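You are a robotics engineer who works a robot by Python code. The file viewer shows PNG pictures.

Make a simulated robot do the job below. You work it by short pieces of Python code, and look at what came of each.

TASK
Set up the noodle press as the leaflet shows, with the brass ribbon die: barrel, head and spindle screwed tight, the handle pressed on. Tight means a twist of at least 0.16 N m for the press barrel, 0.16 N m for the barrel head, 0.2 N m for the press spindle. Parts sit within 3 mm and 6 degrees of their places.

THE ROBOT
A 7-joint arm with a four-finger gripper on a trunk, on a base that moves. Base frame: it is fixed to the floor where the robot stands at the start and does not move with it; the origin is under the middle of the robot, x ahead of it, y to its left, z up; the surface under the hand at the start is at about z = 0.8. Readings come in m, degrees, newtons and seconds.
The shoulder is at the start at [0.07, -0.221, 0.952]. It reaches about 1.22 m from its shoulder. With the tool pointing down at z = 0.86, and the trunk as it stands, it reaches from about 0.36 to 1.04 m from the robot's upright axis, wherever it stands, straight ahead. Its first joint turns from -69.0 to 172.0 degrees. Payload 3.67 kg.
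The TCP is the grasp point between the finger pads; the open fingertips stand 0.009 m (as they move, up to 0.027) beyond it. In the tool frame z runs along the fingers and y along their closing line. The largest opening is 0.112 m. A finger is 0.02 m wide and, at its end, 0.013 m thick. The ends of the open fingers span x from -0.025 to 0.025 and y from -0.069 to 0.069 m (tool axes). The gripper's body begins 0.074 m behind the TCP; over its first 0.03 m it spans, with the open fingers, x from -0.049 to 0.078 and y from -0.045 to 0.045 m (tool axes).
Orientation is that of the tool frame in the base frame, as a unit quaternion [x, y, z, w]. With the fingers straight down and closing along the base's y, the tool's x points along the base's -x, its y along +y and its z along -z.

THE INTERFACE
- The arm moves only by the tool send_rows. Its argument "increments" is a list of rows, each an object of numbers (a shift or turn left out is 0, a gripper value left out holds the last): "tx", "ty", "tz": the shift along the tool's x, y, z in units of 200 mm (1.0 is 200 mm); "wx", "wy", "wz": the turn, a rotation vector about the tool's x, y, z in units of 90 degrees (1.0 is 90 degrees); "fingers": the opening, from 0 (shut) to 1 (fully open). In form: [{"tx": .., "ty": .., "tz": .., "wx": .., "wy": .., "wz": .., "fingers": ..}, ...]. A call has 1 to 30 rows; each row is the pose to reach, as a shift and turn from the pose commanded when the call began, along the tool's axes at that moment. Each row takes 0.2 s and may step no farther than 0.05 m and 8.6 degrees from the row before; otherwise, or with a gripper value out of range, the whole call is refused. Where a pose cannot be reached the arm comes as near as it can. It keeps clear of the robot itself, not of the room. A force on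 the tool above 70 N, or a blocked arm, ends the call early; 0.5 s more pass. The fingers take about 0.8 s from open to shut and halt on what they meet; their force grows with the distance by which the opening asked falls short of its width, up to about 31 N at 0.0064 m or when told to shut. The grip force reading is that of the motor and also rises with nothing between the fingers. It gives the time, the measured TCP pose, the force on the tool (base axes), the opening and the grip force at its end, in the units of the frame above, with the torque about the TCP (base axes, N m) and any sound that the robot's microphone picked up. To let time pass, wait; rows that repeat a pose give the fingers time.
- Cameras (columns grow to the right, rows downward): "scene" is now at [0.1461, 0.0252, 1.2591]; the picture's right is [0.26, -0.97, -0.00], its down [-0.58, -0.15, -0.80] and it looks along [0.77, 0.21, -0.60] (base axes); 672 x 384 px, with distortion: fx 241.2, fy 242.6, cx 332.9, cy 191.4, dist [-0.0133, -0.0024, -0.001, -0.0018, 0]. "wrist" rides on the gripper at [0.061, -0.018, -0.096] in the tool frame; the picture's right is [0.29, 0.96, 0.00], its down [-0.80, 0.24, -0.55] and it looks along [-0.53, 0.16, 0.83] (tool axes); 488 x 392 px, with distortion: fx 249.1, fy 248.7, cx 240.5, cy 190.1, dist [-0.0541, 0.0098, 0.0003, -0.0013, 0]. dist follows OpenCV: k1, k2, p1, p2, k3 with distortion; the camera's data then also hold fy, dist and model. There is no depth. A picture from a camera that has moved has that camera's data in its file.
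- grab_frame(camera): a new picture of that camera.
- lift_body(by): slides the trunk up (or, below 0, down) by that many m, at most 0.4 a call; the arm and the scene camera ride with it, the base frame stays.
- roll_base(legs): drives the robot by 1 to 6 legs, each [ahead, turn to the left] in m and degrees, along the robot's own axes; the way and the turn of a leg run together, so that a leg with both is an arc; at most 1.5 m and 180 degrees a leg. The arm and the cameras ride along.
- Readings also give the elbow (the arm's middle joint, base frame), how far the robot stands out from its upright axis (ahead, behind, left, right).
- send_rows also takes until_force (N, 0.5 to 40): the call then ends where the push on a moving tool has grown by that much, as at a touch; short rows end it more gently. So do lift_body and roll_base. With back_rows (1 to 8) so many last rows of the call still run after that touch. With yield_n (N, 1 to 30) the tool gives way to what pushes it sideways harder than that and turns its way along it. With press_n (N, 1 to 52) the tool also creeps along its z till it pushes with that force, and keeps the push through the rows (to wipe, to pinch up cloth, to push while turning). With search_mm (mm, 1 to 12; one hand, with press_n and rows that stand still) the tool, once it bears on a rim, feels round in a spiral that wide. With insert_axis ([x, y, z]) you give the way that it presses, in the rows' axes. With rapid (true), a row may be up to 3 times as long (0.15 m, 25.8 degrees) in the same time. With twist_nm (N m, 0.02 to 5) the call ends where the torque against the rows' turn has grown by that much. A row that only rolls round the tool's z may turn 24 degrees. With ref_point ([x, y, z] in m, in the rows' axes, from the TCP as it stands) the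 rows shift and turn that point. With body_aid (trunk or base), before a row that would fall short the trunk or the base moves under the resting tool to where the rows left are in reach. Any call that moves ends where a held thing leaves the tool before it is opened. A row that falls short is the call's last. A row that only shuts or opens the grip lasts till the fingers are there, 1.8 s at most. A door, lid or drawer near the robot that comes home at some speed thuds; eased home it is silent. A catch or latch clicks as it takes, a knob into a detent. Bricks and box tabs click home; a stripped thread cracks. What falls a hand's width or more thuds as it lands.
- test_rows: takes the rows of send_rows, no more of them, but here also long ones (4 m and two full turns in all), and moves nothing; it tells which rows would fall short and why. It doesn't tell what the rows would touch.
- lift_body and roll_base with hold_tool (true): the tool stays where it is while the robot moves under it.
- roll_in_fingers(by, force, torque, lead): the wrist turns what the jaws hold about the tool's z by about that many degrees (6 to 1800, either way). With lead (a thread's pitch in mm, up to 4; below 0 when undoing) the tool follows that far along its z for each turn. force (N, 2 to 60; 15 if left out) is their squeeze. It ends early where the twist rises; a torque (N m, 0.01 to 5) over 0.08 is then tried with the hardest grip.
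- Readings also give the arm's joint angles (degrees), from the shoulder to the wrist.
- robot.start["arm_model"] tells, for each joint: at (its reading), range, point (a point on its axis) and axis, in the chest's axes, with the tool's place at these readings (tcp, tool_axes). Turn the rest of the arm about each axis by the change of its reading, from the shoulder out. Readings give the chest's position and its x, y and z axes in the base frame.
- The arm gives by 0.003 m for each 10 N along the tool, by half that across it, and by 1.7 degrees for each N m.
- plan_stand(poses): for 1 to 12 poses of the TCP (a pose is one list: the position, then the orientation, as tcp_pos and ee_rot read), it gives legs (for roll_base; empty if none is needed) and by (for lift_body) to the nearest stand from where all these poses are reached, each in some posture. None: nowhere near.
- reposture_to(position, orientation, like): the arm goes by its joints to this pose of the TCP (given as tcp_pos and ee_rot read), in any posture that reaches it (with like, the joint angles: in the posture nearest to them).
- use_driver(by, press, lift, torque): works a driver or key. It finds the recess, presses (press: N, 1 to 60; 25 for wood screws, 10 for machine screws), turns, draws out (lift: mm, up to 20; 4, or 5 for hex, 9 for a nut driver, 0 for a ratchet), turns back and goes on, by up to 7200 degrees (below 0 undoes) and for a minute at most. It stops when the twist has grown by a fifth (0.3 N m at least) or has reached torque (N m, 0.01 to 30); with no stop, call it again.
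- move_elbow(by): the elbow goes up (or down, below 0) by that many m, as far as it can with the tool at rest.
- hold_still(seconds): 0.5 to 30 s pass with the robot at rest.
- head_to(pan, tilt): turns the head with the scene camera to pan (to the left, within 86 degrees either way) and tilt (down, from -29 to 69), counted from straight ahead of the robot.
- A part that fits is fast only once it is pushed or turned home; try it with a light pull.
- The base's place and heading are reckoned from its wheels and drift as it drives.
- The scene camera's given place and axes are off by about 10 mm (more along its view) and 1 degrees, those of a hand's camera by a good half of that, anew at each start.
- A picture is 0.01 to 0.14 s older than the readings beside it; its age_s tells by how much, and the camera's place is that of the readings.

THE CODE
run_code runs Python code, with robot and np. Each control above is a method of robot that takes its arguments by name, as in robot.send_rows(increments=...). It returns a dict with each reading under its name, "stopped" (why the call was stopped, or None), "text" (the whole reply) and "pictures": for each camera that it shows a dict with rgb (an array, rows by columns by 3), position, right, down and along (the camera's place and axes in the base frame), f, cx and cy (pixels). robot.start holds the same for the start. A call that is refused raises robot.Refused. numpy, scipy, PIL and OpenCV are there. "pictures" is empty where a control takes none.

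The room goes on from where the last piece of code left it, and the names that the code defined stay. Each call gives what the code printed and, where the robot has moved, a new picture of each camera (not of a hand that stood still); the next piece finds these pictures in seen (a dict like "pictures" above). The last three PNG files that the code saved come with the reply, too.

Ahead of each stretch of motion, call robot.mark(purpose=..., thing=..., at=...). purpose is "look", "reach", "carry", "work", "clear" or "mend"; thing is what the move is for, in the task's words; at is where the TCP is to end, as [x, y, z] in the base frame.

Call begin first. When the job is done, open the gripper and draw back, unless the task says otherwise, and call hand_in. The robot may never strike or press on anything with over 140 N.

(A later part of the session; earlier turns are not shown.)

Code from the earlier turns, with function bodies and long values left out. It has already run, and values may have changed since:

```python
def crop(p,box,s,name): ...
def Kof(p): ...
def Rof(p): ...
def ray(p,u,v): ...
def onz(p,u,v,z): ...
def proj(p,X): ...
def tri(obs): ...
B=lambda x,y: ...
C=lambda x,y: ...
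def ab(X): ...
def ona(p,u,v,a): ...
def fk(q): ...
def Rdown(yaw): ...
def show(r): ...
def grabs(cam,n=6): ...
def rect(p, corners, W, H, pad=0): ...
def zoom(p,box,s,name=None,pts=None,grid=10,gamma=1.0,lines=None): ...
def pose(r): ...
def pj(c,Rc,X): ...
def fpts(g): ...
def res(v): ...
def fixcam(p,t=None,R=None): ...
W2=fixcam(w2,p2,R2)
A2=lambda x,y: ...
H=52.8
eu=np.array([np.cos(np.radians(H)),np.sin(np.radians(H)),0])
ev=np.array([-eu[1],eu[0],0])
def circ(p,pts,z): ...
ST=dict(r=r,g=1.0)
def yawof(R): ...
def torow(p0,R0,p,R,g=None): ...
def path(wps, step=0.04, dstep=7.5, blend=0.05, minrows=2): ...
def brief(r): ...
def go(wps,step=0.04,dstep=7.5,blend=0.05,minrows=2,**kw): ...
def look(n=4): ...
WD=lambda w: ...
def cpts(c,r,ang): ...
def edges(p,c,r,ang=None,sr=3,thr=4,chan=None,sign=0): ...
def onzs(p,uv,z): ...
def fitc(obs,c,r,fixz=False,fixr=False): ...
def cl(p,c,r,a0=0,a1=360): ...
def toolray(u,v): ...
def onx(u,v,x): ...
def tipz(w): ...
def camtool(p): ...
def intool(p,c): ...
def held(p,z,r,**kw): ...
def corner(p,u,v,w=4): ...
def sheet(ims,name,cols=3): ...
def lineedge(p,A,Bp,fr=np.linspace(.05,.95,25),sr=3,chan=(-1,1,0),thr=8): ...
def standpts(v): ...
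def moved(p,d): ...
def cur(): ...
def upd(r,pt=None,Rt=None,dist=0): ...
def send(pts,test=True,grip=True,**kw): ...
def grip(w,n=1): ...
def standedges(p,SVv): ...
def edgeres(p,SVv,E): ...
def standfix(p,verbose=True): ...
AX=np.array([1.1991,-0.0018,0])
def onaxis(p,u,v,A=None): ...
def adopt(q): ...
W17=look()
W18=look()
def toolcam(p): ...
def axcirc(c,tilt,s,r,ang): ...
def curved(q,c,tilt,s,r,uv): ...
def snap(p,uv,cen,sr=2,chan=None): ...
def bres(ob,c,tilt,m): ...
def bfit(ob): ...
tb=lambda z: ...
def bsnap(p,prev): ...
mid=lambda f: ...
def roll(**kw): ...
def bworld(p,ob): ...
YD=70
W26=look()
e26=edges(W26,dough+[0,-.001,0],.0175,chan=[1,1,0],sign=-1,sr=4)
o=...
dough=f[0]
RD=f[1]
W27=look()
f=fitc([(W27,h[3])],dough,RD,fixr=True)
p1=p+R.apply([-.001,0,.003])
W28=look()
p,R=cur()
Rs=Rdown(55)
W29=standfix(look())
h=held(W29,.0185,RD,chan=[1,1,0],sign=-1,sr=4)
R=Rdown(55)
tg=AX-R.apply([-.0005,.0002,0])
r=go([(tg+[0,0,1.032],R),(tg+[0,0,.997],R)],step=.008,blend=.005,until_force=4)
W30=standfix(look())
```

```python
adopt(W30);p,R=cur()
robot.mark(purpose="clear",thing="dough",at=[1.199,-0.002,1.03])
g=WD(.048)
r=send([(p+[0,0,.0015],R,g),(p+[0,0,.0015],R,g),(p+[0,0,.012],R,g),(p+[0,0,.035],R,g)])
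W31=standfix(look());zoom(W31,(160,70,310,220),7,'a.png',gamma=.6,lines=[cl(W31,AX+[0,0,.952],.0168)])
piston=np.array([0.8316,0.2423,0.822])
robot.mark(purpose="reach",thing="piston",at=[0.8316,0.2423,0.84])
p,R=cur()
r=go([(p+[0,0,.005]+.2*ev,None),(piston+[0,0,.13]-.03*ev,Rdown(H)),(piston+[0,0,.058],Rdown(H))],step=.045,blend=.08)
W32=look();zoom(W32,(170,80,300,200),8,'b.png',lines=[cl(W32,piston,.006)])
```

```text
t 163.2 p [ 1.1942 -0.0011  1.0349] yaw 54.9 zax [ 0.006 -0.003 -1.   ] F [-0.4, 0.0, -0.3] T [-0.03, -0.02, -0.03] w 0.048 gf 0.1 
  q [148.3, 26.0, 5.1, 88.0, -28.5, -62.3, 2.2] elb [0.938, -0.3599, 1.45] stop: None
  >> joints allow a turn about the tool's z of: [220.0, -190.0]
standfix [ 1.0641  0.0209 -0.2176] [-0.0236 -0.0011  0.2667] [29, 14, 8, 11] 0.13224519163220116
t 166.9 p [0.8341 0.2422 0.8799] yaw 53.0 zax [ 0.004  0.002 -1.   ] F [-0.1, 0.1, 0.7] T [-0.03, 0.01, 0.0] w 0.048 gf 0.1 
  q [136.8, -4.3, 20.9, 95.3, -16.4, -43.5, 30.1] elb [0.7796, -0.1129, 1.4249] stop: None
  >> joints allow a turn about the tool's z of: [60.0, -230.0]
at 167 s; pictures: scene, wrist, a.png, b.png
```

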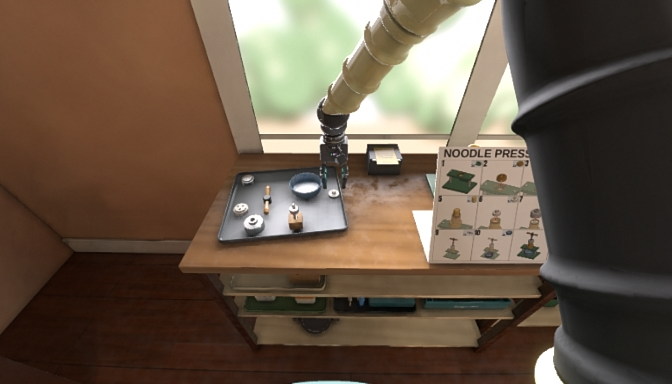

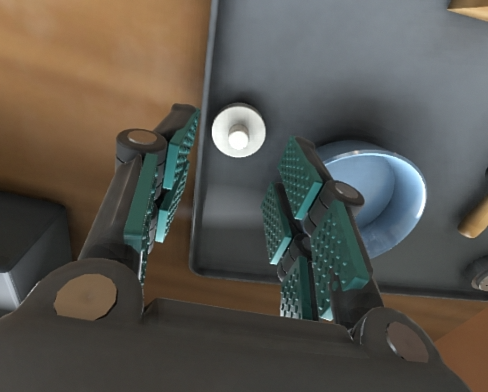

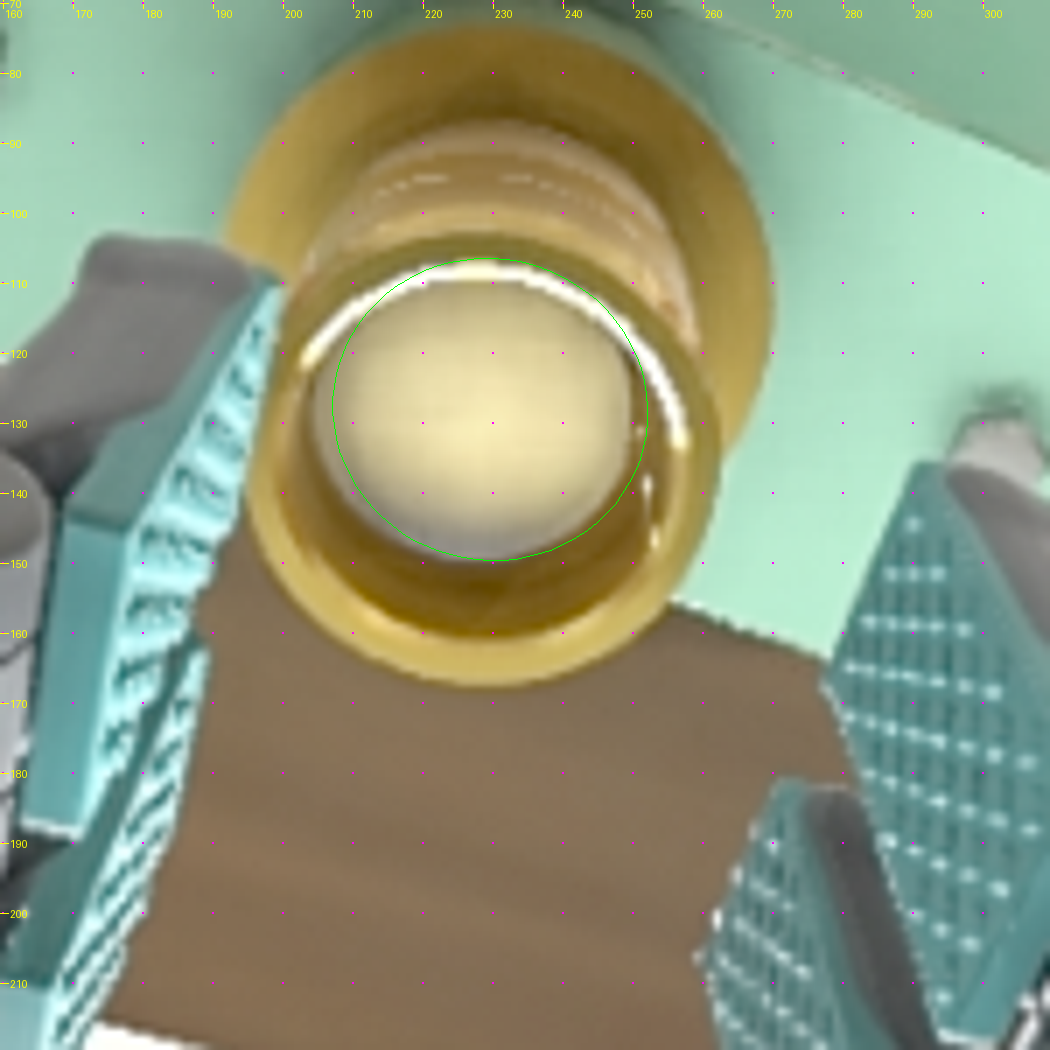

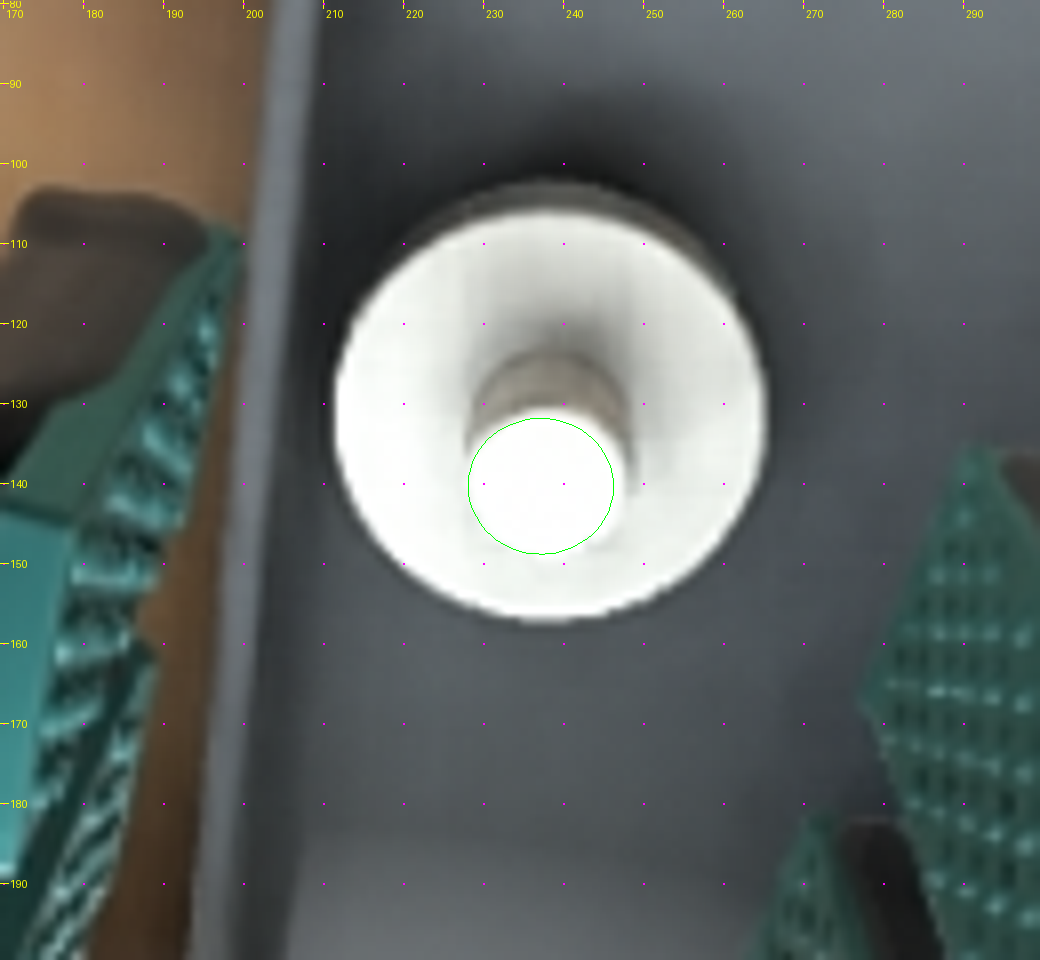

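```python
pd=np.array([.8318,.2423,.811])
e32=edges(W32,pd,.0186,chan=[1,1,1],sign=-1,sr=4)
o=[(W32,e32),(W2,edges(W2,pd,.0186,chan=[1,1,1],sign=-1,sr=3)),(W17,edges(W17,pd,.0186,ang=np.arange(60,240,6),chan=[1,1,1],sign=-1,sr=4,thr=30)),(W18,edges(W18,pd,.0186,ang=np.arange(60,240,6),chan=[1,1,1],sign=-1,sr=4,thr=30))]
f=fitc(o,pd,.0186);print(f)
for z in (.810,.812,.814):
    f=fitc([(W32,e32)],np.r_[pd[:2],z],.0186,fixz=True);print(f,'knob base r',np.linalg.norm(onz(W32,238,123.3,z)[:2]-f[0][:2]).round(4),[ (zz,np.linalg.norm(onz(W32,238,130.3,zz)[:2]-f[0][:2]).round(4)) for zz in(.822,.824,.826)],[ (zz,np.linalg.norm(onz(W32,238.5,102,zz)[:2]-f[0][:2]).round(4)) for zz in(.802,.804,.806)])
```

```text
(array([0.8306, 0.241 , 0.8124]), np.float64(0.01842945460940266), 0.22)
(array([0.8307, 0.242 , 0.81  ]), np.float64(0.018808552147537547), 0.07) knob base r 0.007 [(0.822, np.float64(0.0065)), (0.824, np.float64(0.0072)), (0.826, np.float64(0.008))] [(0.802, np.float64(0.0193)), (0.804, np.float64(0.0198)), (0.806, np.float64(0.0203))]
(array([0.8305, 0.2412, 0.812 ]), np.float64(0.018582267440016443), 0.07) knob base r 0.0069 [(0.822, np.float64(0.0057)), (0.824, np.float64(0.0064)), (0.826, np.float64(0.0072))] [(0.802, np.float64(0.0185)), (0.804, np.float64(0.019)), (0.806, np.float64(0.0195))]
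(array([0.8302, 0.2405, 0.814 ]), np.float64(0.018355982732437305), 0.07) knob base r 0.0068 [(0.822, np.float64(0.0049)), (0.824, np.float64(0.0057)), (0.826, np.float64(0.0064))] [(0.802, np.float64(0.0177)), (0.804, np.float64(0.0182)), (0.806, np.float64(0.0188))]
at 167 s; pictures: none, as the robot has not moved
```

```python
piston=np.array([0.8305,0.2412,0.8245]);R=Rdown(H);tg=piston-R.apply([.015,0,0])
r=go([(np.r_[tg[:2],.862],R,WD(.032)),(np.r_[tg[:2],.8445],R,WD(.028))],step=.01,blend=.005)
W33=look();e=edges(W33,np.r_[piston[:2],.812],.0186,chan=[1,1,1],sign=-1,sr=6,thr=50);f=fitc([(W33,e)],np.r_[piston[:2],.812],.0186,fixr=True);print(f,intool(W33,f[0]))
zoom(W33,(170,80,300,200),8,'a.png',e)
```

```text
t 168.3 p [0.8394 0.2536 0.8431] yaw 53.0 zax [ 0.001 -0.002 -1.   ] F [-0.2, -0.2, 0.3] T [-0.03, 0.02, 0.01] w 0.0283 gf 0.1 
  q [133.1, -5.3, 20.0, 93.1, -16.6, -42.1, 29.9] elb [0.7882, -0.0908, 1.4009] stop: None
  >> joints allow a turn about the tool's z of: [60.0, -230.0]
(array([0.8306, 0.2406, 0.8114]), np.float64(0.0186), 0.19) [ 0.0155 -0.0006  0.0326]
at 168 s; pictures: scene, wrist, a.png
```

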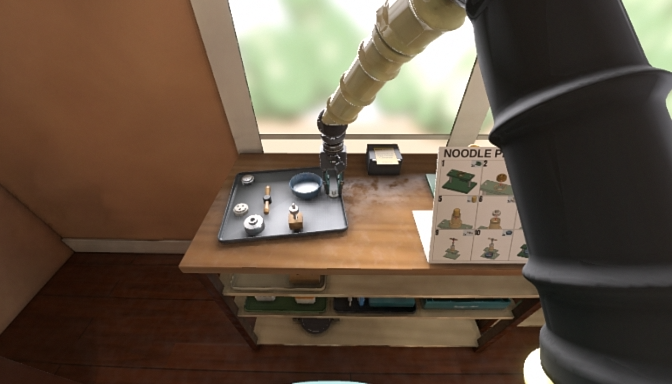

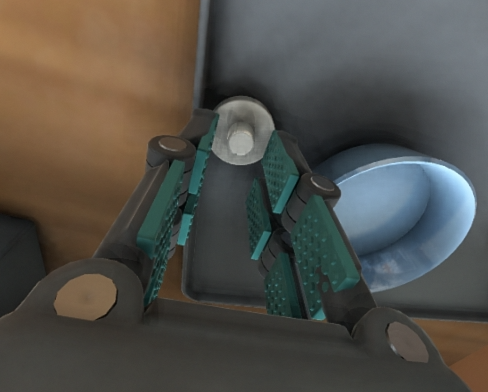

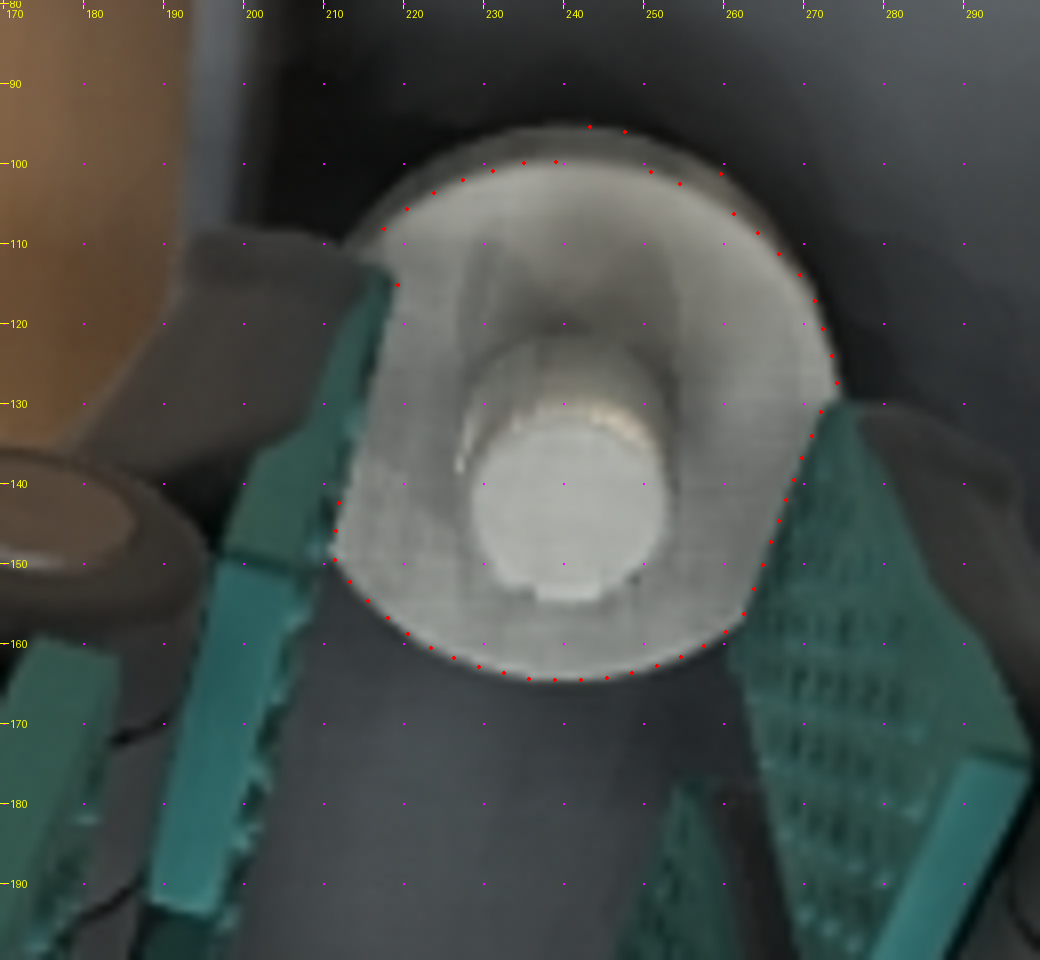

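```python
r=grip(0.0085)
W34=look()
def pist(p,c0=(.0155,0,.0326)):
    c=p['t']+p['R'].apply(c0);y=yawof(p['R']);e=edges(p,c,.0186,ang=np.r_[np.arange(y-30,y+20,4),np.arange(y+150,y+205,4)],chan=[0,0,1],sign=-1,sr=3,thr=10)
    f=fitc([(p,e)],c,.0186,fixr=True,fixz=True);print('piston disc in tool',intool(p,f[0]),f[2]);return intool(p,f[0]),e
pc,e=pist(W34);zoom(W34,(170,80,300,200),8,'a.png',e)
assert 0.011<r['grip_width']<0.016
robot.mark(purpose="carry",thing="piston",at=[1.208,0.010,0.997])
p,R=cur();Rs=Rdown(53);tg=AX-Rs.apply([pc[0],pc[1],0])
r=go([(p+[0,0,.08],None),(p+[0,0,.19]-.16*ev+.02*eu,None),(tg+[0,0,1.06]+.04*ev,Rs),(tg+[0,0,1.027],Rs)],step=.04,blend=.06)
W35=standfix(look());print(W35['t'],intool(W35,AX+[0,0,.9686]));pc,e=pist(W35)
zoom(W35,(170,60,300,200),8,'b.png',e,lines=[cl(W35,AX+[0,0,.9686],.0236)])
```

```text
t 168.9 p [0.8397 0.2537 0.843 ] yaw 53.0 zax [ 0.001 -0.002 -1.   ] F [0.4, 0.1, 1.5] T [-0.02, 0.01, -0.02] w 0.0139 gf 20.5 
  q [133.1, -5.3, 20.0, 93.0, -16.6, -42.1, 29.8] elb [0.7874, -0.0885, 1.3973] stop: None
  >> mean force: [-0.15, 0.06, -0.19]
  >> joints allow a turn about the tool's z of: [60.0, -230.0]
piston disc in tool [0.0155 0.0004 0.0326] 0.05
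t 172.7 p [1.2113 0.0093 1.0267] yaw 53.0 zax [ 0.001 -0.002 -1.   ] F [-0.6, -0.4, -0.9] T [-0.01, -0.04, -0.02] w 0.0139 gf 20.1 
  q [145.7, 26.3, 5.9, 84.8, -28.3, -63.2, 3.2] elb [0.9471, -0.3484, 1.4364] stop: None
  >> joints allow a turn about the tool's z of: [220.0, -190.0]
standfix [ 0.4508 -0.2636  0.493 ] [-0.0402  0.0241  0.2442] [28, 14, 14, 12] 0.1795372222032272
[1.2114 0.0092 1.0272] [0.0161 0.0033 0.0587]
piston disc in tool [0.0154 0.0024 0.0326] 0.46
at 173 s; pictures: scene, wrist, a.png, b.png
```

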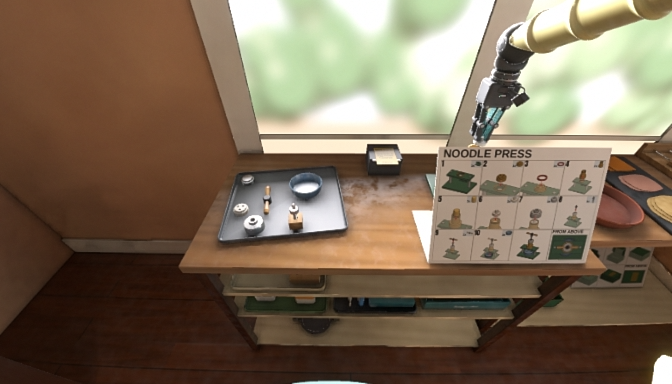

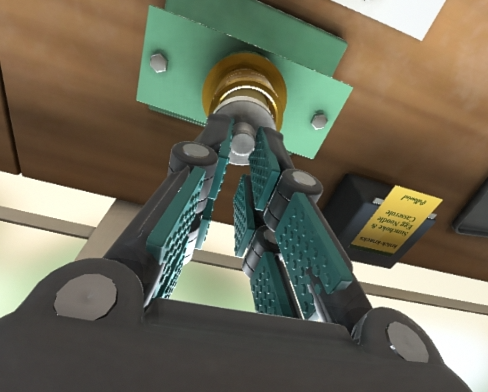

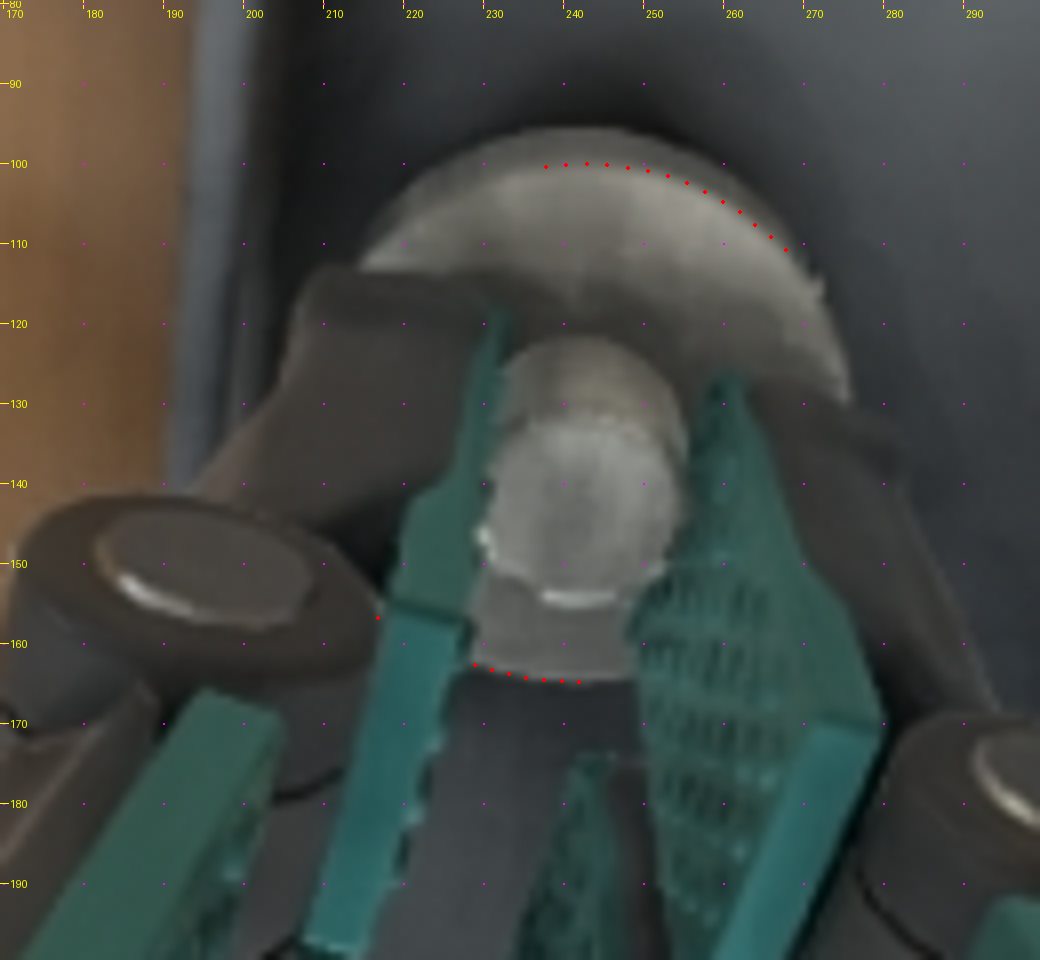

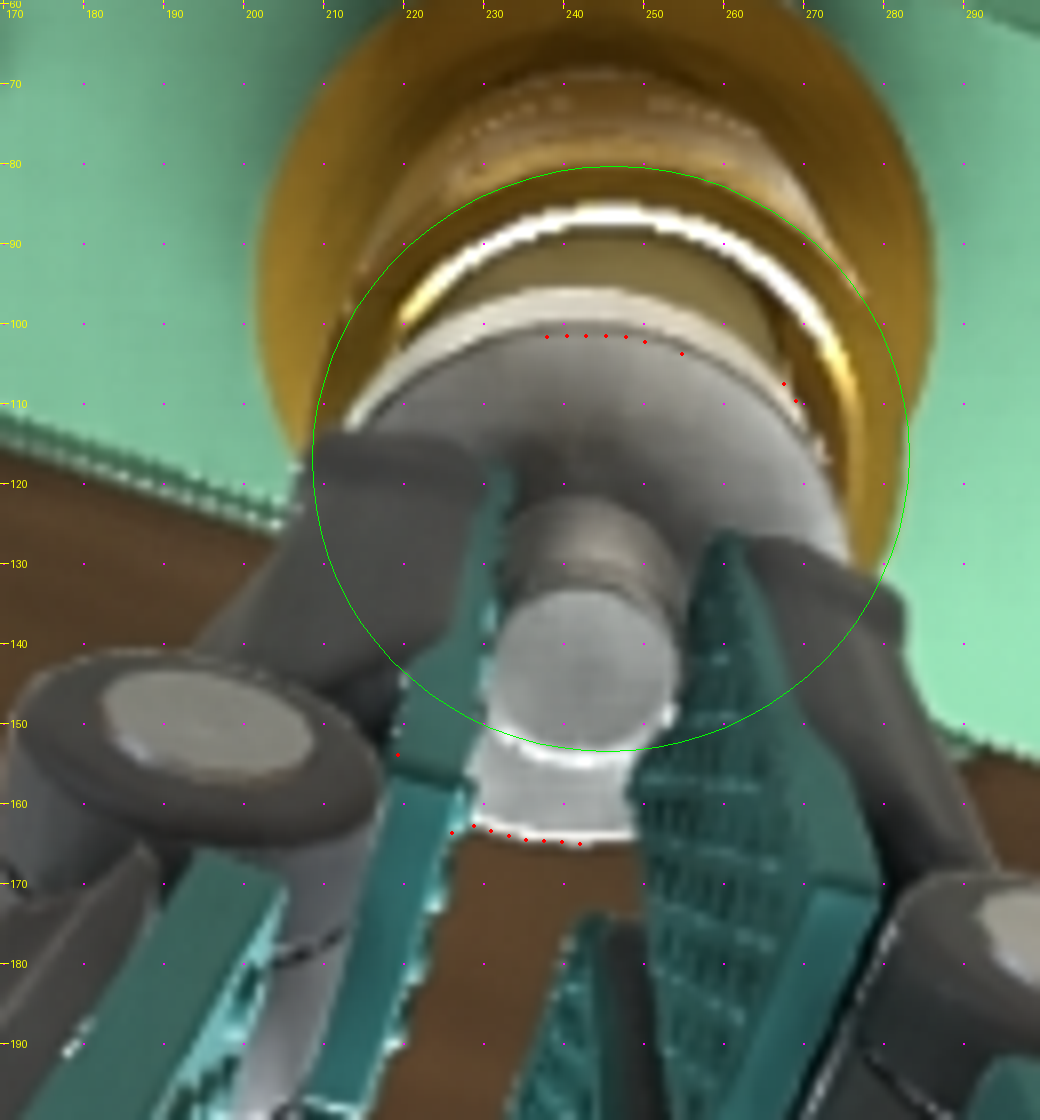

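```python
adopt(W35);pc=np.array([.0155,.0004,.0326]);R=Rdown(53);tg=AX-R.apply([pc[0],pc[1],0])
r=go([(tg+[0,0,1.020],R),(tg+[0,0,1.013],R)],step=.006,blend=.003,until_force=3)
W36=standfix(look());print(W36['t'],intool(W36,AX+[0,0,.9686]))
zoom(W36,(170,60,300,200),8,'a.png',lines=[cl(W36,AX+[0,0,.9686],.0236)])
```

```text
t 174.6 p [1.2065 0.0089 1.0119] yaw 53.0 zax [-0.002 -0.001 -1.   ] F [0.4, 0.4, 0.0] T [-0.03, 0.01, -0.01] w 0.0139 gf 20.3 
  q [145.3, 26.1, 5.7, 85.9, -28.4, -61.6, 3.6] elb [0.9494, -0.3452, 1.436] stop: None
  >> joints allow a turn about the tool's z of: [220.0, -190.0]
standfix [-0.8737  0.432   0.2855] [-0.0261  0.079   0.2207] [28, 14, 14, 18] 0.2306578996941112
[1.207  0.0102 1.0128] [ 0.0142 -0.0009  0.0443]
at 175 s; pictures: scene, wrist, a.png
```

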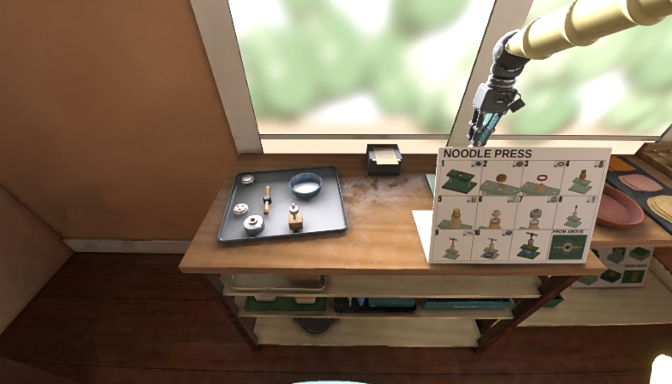

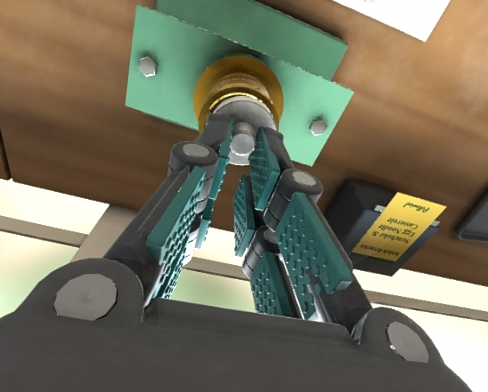

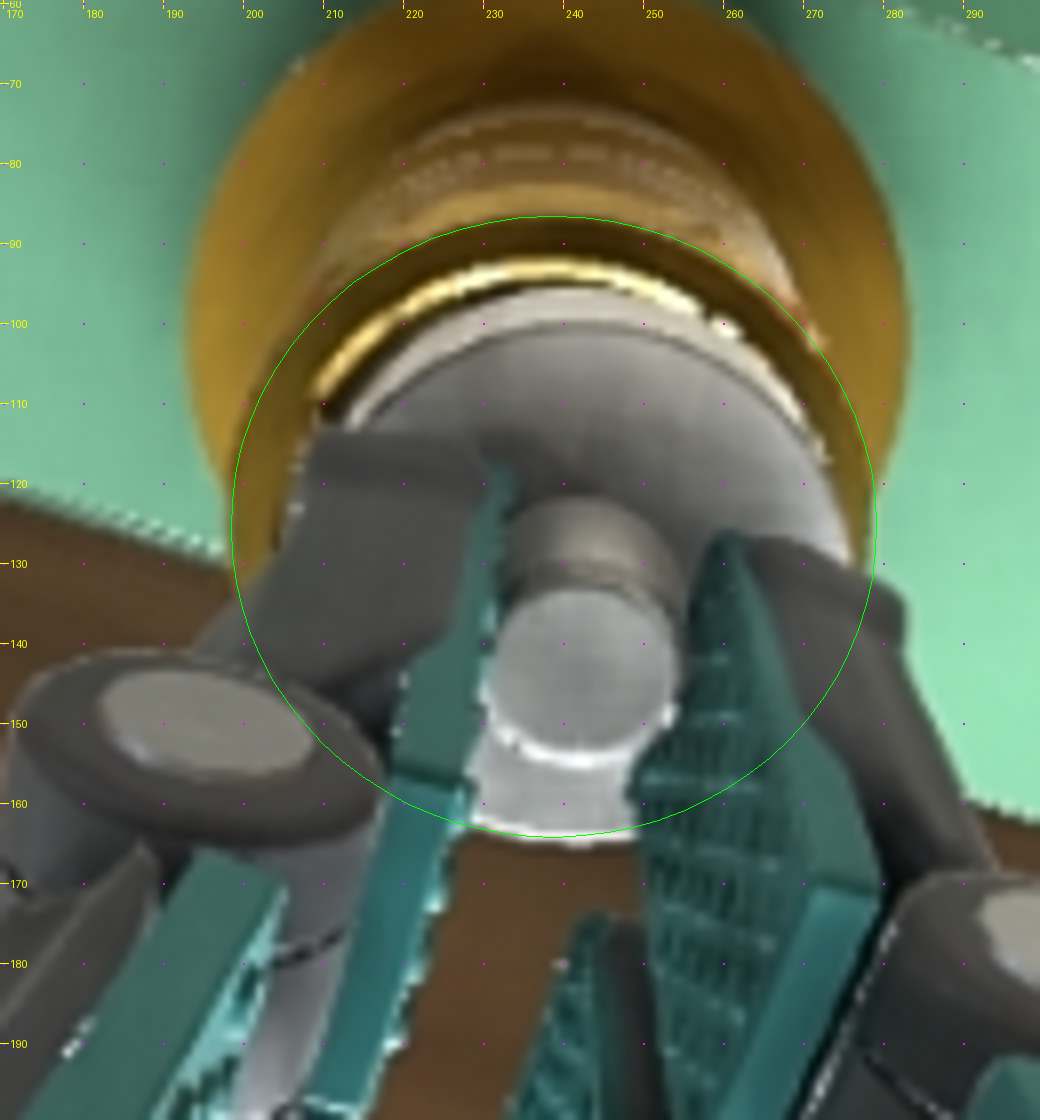

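```python
adopt(W36);p,R=cur();g=ST['g'];t2=p+.8*(tg-p);t2[2]=0
r=send([(t2+[0,0,z],R,g) for z in(1.012,1.0105,1.008,1.005,1.002,.999,.996,.994)],until_force=4)
W37=standfix(look());print(W37['t'],intool(W37,AX+[0,0,.9686]))
zoom(W37,(170,60,300,200),8,'a.png',lines=[cl(W37,AX+[0,0,.9686],.0236)])
```

```text
t 176.8 p [1.2099 0.0105 0.9982] yaw 53.0 zax [ 0.  0. -1.] F [1.0, -0.4, 1.0] T [-0.02, 0.0, -0.01] w 0.0139 gf 20.4 
  q [144.3, 26.2, 5.5, 86.1, -28.5, -60.3, 3.5] elb [0.9552, -0.3406, 1.4302] stop: stopped in row 8: the force on the tool changed by as much as was asked; the commanded pose now lies on the row's line, as far along as the tool got
  >> joints allow a turn about the tool's z of: [230.0, -190.0]
  >> stopped in row 8: the force on the tool changed by as much as was asked; the commanded pose now lies on the row's line, as far along as the tool got
standfix [-0.2473 -0.0518  0.0439] [-0.0098  0.1004  0.3036] [30, 14, 14, 16] 0.22643160051250402
[1.2097 0.0104 0.9982] [0.0161 0.0011 0.0297]
at 177 s; pictures: scene, wrist, a.png
```

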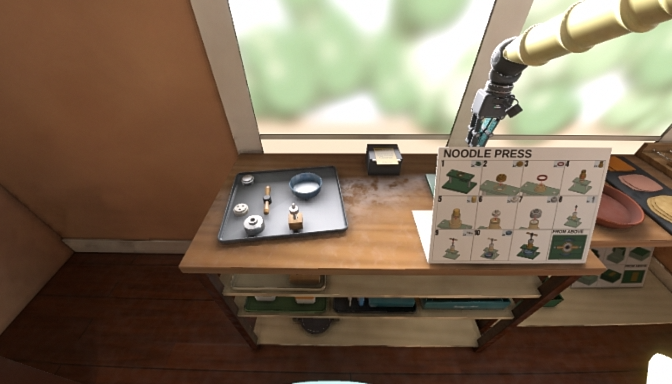

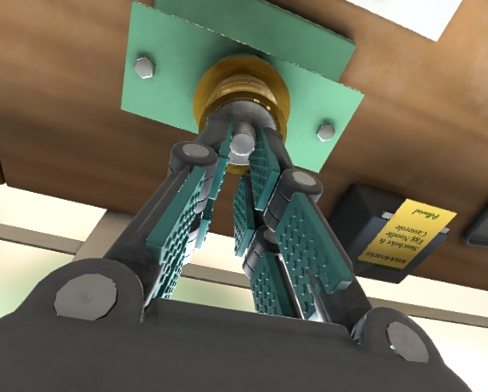

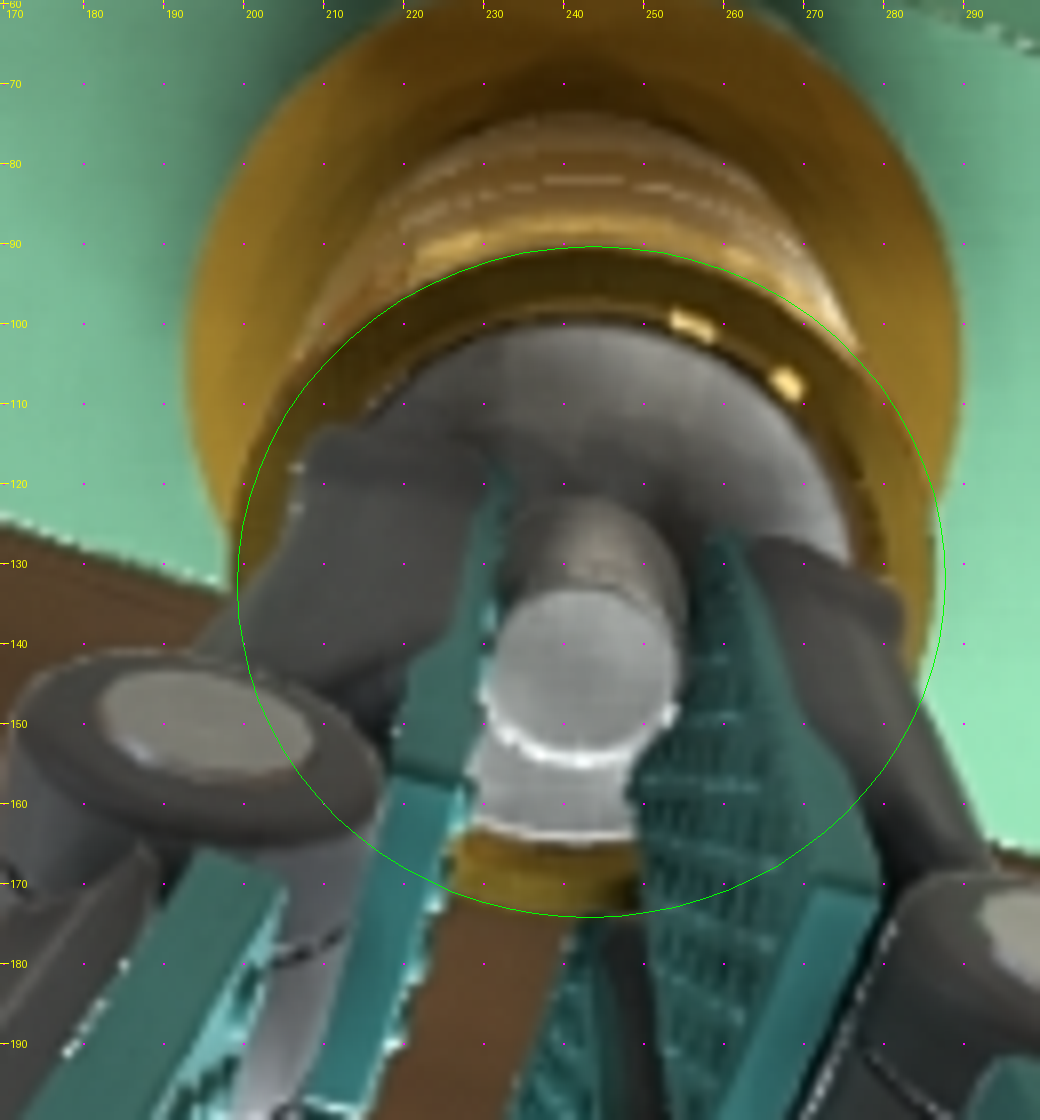

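```python
adopt(W37);p,R=cur()
robot.mark(purpose="clear",thing="piston",at=[1.205,0.008,1.03])
g=WD(.04)
r=send([(p+[0,0,.002],R,WD(.024)),(p+[0,0,.003],R,WD(.03)),(p+[0,0,.012],R,g),(p+[0,0,.033],R,WD(.05))])
W38=standfix(look());zoom(W38,(170,50,310,190),7,'a.png',gamma=.8,lines=[cl(W38,AX+[0,0,.961],.0186),cl(W38,AX+[0,0,.9735],.0062)])
print('head hole',tri([(W2,338.7,100),(W26,395.5,141.5),(W27,411.5,164)]))
head=np.array([0.5565,0.2712,0.837])
robot.mark(purpose="reach",thing="barrel head",at=[0.5565,0.271,0.838])
p,R=cur()
r=go([(p+[0,0,.005]+.25*ev,None,WD(.074)),(head+[0,0,.15]-.1*ev+.04*eu,Rdown(H),WD(.074)),(head+[0,0,.055],Rdown(H),WD(.074))],step=.045,blend=.08)
W39=look();zoom(W39,(170,70,310,210),7,'b.png',lines=[cl(W39,head,.006)])
```

```text
t 178.3 p [1.2089 0.0112 1.0294] yaw 53.0 zax [-0.002 -0.001 -1.   ] F [1.5, 0.4, -0.7] T [0.01, 0.02, 0.0] w 0.0495 gf 0.0 
  q [146.0, 25.7, 5.6, 84.8, -27.6, -63.2, 2.9] elb [0.945, -0.3451, 1.4382] stop: None
  >> joints allow a turn about the tool's z of: [220.0, -190.0]
standfix [-0.1707  0.6302 -0.3304] [-0.0067  0.0114  0.1352] [28, 14, 12, 3] 0.12603678723438266
head hole (array([0.5549, 0.2723, 0.8357]), [0.0005, 0.0015, 0.0011])
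t 182.7 p [0.5564 0.272  0.894 ] yaw 52.7 zax [ 0.     0.004 -1.   ] F [0.2, 0.2, -0.2] T [0.01, 0.02, 0.01] w 0.0737 gf 0.0 
  q [139.7, -15.5, 41.3, 97.0, -22.9, -45.0, 57.7] elb [0.6639, -0.0762, 1.4346] stop: None
  >> joints allow a turn about the tool's z of: [0.0, -260.0]
at 183 s; pictures: scene, wrist, a.png, b.png
```

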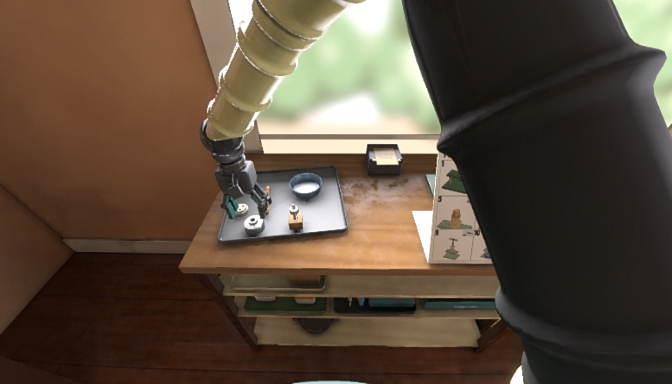

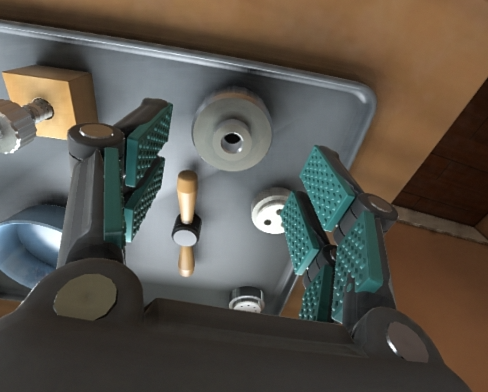

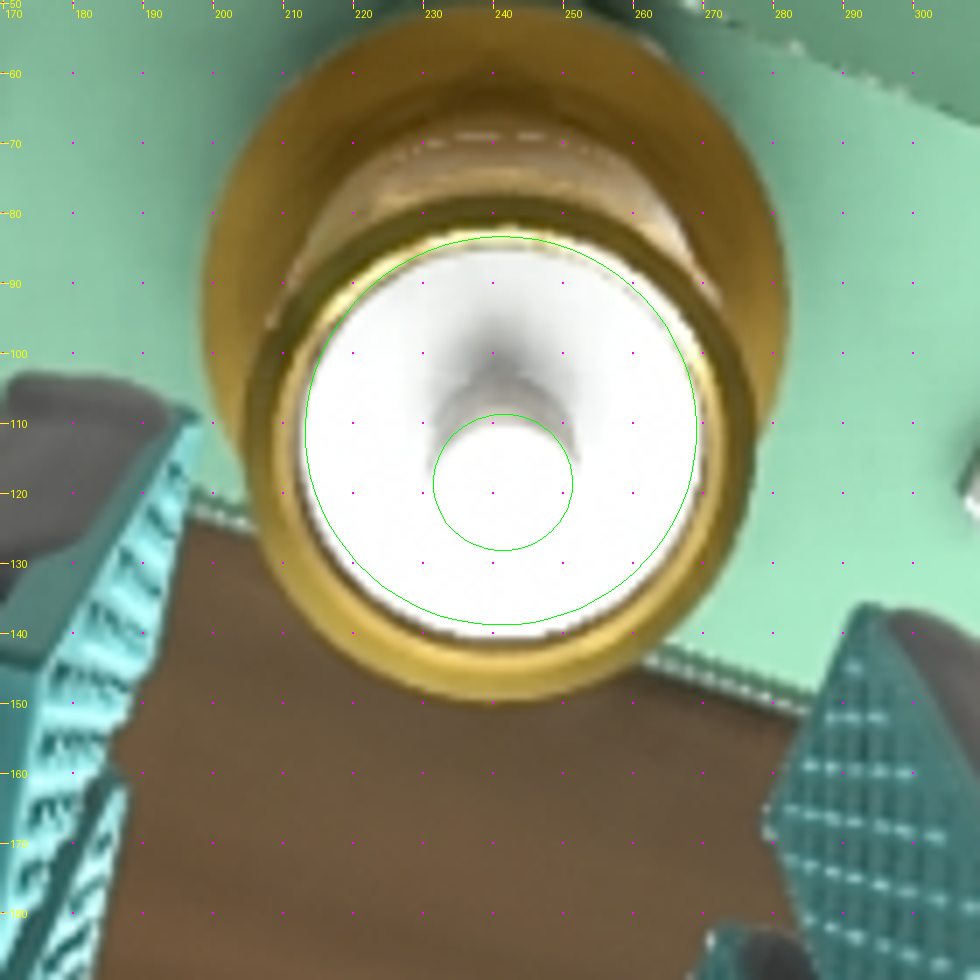

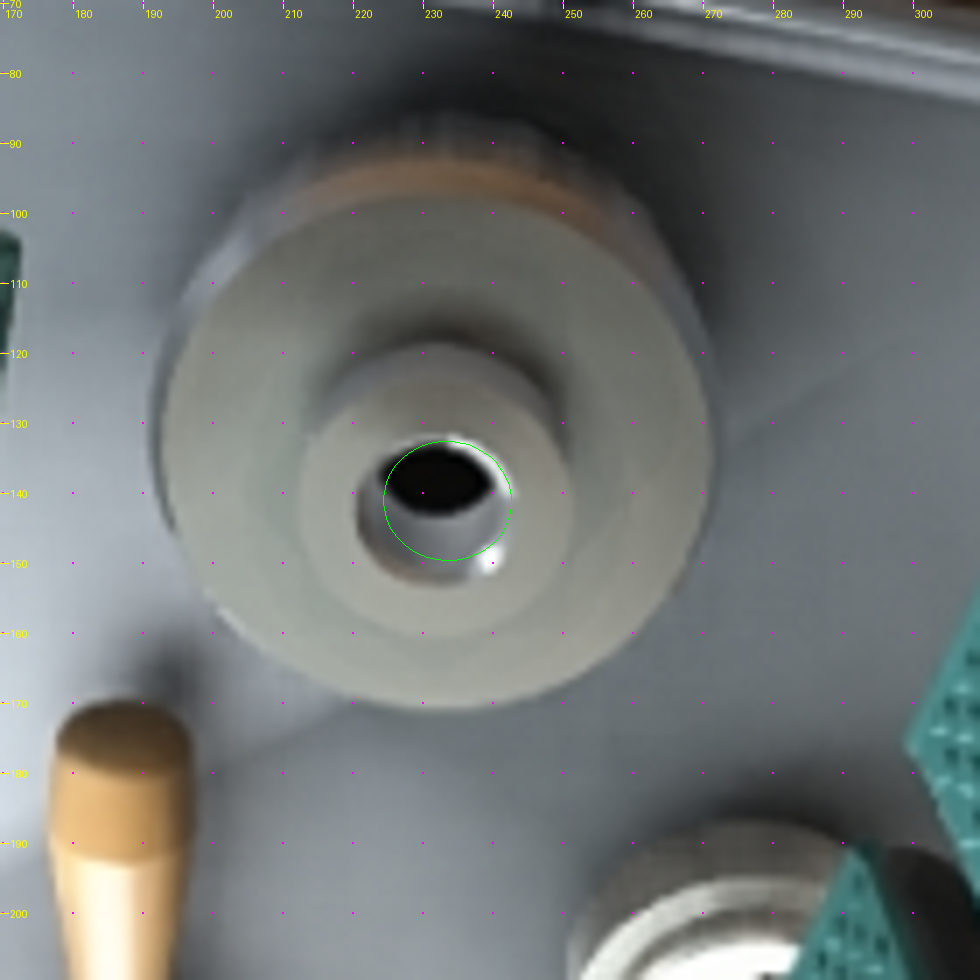

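```python
y=yawof(W38['R'])
e=edges(W38,AX+[0,0,.963],.0186,ang=np.arange(y-80,y+60,5),chan=[0,0,1],sign=-1,sr=3,thr=20);print('disc',fitc([(W38,e)],AX+[0,0,.963],.0186,fixr=True))
e2=edges(W38,AX+[0,0,.9686],.0236,ang=np.arange(y-70,y+40,5),chan=[1,1,-1],sign=-1,sr=3,thr=10);print('rim',fitc([(W38,e2)],AX+[0,0,.9686],.0236,fixr=True,fixz=True))
for nm,uv,rr in[('disc far',(241,140.7),.0186),('rim far',(241,149.7),.0236),('rim near',(241,77),.0236),('knob base near',(241,103.2),.007),('knob top near',(241,110),.0066)]:
    zz=np.arange(.95,.985,.0002);d=[abs(np.linalg.norm(onz(W38,*uv,z)[:2]-AX[:2])-rr) for z in zz];print(nm,zz[np.argmin(d)])
e=edges(W31,AX+[0,0,.953],.0168,ang=np.arange(y-100,y+100,5),chan=[0,0,1],sign=-1,sr=4,thr=10);print('dough',fitc([(W31,e)],AX+[0,0,.953],.0168,fixr=True))
print('hole',tri([(W39,231.8,142.5),(W26,395.5,141.5),(W27,411.5,164),(W2,338.7,100)]))
for z in(.826,.828,.830): print(z,circ(W39,[(192.7,133),(271.3,134),(232,97.3),(232,171),(205,160),(260,160)],z))
for z in(.835,.837,.839): print(z,circ(W39,[(212.3,141),(251.3,141),(232,123.7),(232,160)],z),circ(W39,[(220.5,142.5),(243,142.5),(232,131.7),(232,153.3)],z))
```

```text
disc (array([ 1.1992, -0.0021,  0.9651]), np.float64(0.0186), 0.06)
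rim (array([ 1.1993, -0.0021,  0.9686]), np.float64(0.0236), 0.05)
disc far 0.9643999999999984
rim far 0.968199999999998
rim near 0.9683999999999979
knob base near 0.9637999999999984
knob top near 0.9773999999999969
dough (array([ 1.2006, -0.0029,  0.9534]), np.float64(0.0168), 0.11)
hole (array([0.5569, 0.2707, 0.8391]), [0.0005, 0.0014, 0.0015, 0.0011])
0.826 (array([0.5581, 0.2722]), np.float64(0.027181806914929392), np.float64(0.00012874316225944206))
0.828 (array([0.5578, 0.2715]), np.float64(0.02685033170960684), np.float64(0.00012717317221876912))
0.83 (array([0.5574, 0.2707]), np.float64(0.026518856504283657), np.float64(0.00012560318217808228))
0.835 (array([0.5582, 0.2724]), np.float64(0.01302021837556968), np.float64(4.875134072592337e-06)) (array([0.5583, 0.2725]), np.float64(0.0076367170390977965), np.float64(0.0001293302045238326))
0.837 (array([0.5579, 0.2716]), np.float64(0.012852221051578216), np.float64(4.812231173846558e-06)) (array([0.558 , 0.2717]), np.float64(0.007538181976958001), np.float64(0.00012766148226090417))
0.839 (array([0.5575, 0.2709]), np.float64(0.012684223727581436), np.float64(4.7493282750974916e-06)) (array([0.5576, 0.2709]), np.float64(0.007439646914811592), np.float64(0.0001259927599979678))
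at 183 s; pictures: none, as the robot has not moved
```

```python
head=np.array([0.5577,0.2712,0.838]);R=Rdown(H)
r=go([(np.r_[head[:2],.865],R),(np.r_[head[:2],.838],R,WD(.070))],step=.016,blend=.01)
W40=look();zoom(W40,(160,80,310,230),7,'a.png',gamma=.8,lines=[cl(W40,np.r_[head[:2],.829],.0267)])
```

```text
t 184.3 p [0.5556 0.271  0.8371] yaw 52.7 zax [ 0.001  0.003 -1.   ] F [-0.1, -0.5, 0.0] T [0.01, 0.03, 0.03] w 0.0705 gf 0.1 
  q [134.6, -16.1, 40.5, 97.4, -28.2, -41.3, 61.7] elb [0.6835, -0.0506, 1.3998] stop: None
  >> joints allow a turn about the tool's z of: [0.0, -260.0]
at 184 s; pictures: scene, wrist, a.png
```

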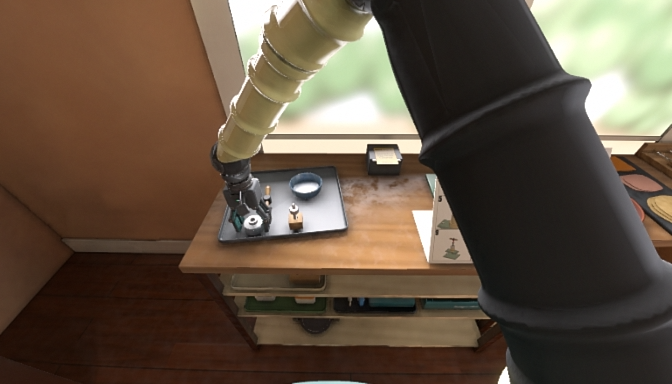

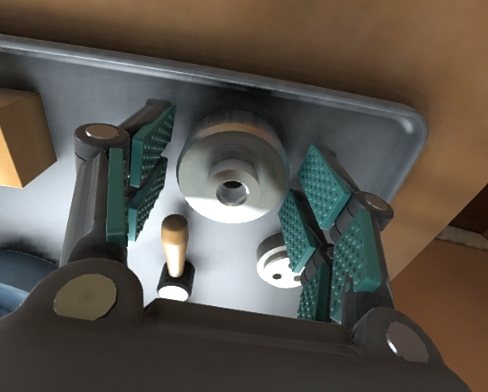

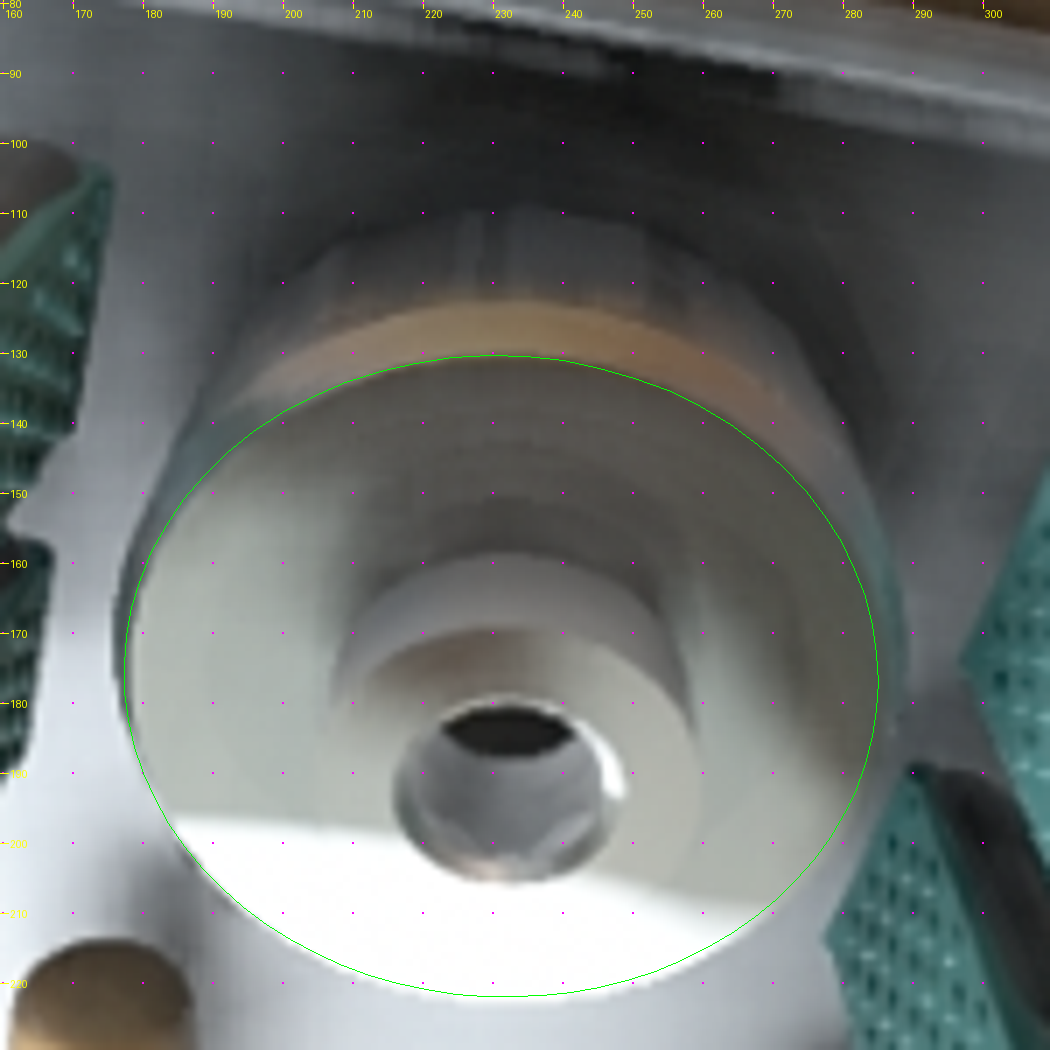

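```python
print(intool(W40,np.r_[head[:2],.829]))
r=grip(0)
W41=look()
assert 0.05<r['grip_width']<0.06
robot.mark(purpose="carry",thing="barrel head",at=[1.199,-0.002,0.995])
p,R=cur();Rs=Rdown(53)
r=go([(p+[0,0,.09],None),(p+[0,0,.20]-.2*ev+.12*eu,None),(AX+[0,0,1.06]+.04*ev,Rs),(AX+[0,0,1.027],Rs)],step=.04,blend=.06)
W42=standfix(look());print(W42['t'],intool(W42,AX+[0,0,.9686]))
zoom(W41,(160,80,310,230),7,'a.png',gamma=.8);zoom(W42,(160,80,310,230),7,'b.png',gamma=.8,lines=[cl(W42,AX+[0,0,.9686],.0236)])
```

```text
[-0.0006 -0.0006  0.0086]
t 185.3 p [0.5574 0.2708 0.8381] yaw 52.7 zax [-0.002  0.004 -1.   ] F [-0.7, -0.4, 0.5] T [-0.05, 0.0, -0.02] w 0.0556 gf 31.1 
  q [134.6, -16.1, 40.5, 97.4, -28.2, -41.4, 61.6] elb [0.6789, -0.0472, 1.3961] stop: None
  >> mean force: [-0.17, -0.65, 0.04]
  >> joints allow a turn about the tool's z of: [0.0, -260.0]
t 190.4 p [ 1.1994 -0.0004  1.0284] yaw 52.7 zax [-0.005  0.002 -1.   ] F [0.0, -0.7, -2.4] T [-0.01, -0.02, -0.02] w 0.0556 gf 31.2 
  q [144.8, 37.3, 19.4, 87.5, -44.4, -69.4, 14.6] elb [0.9969, -0.4145, 1.396] stop: None
  >> joints allow a turn about the tool's z of: [230.0, -200.0]
standfix [-0.5964  1.2899  0.1653] [-0.0016  0.0226  0.078 ] [29, 14, 9, 3] 0.14649453522768205
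[1.1988 0.0007 1.0284] [ 0.0017 -0.0019  0.0598]
at 190 s; pictures: scene, wrist, a.png, b.png
```

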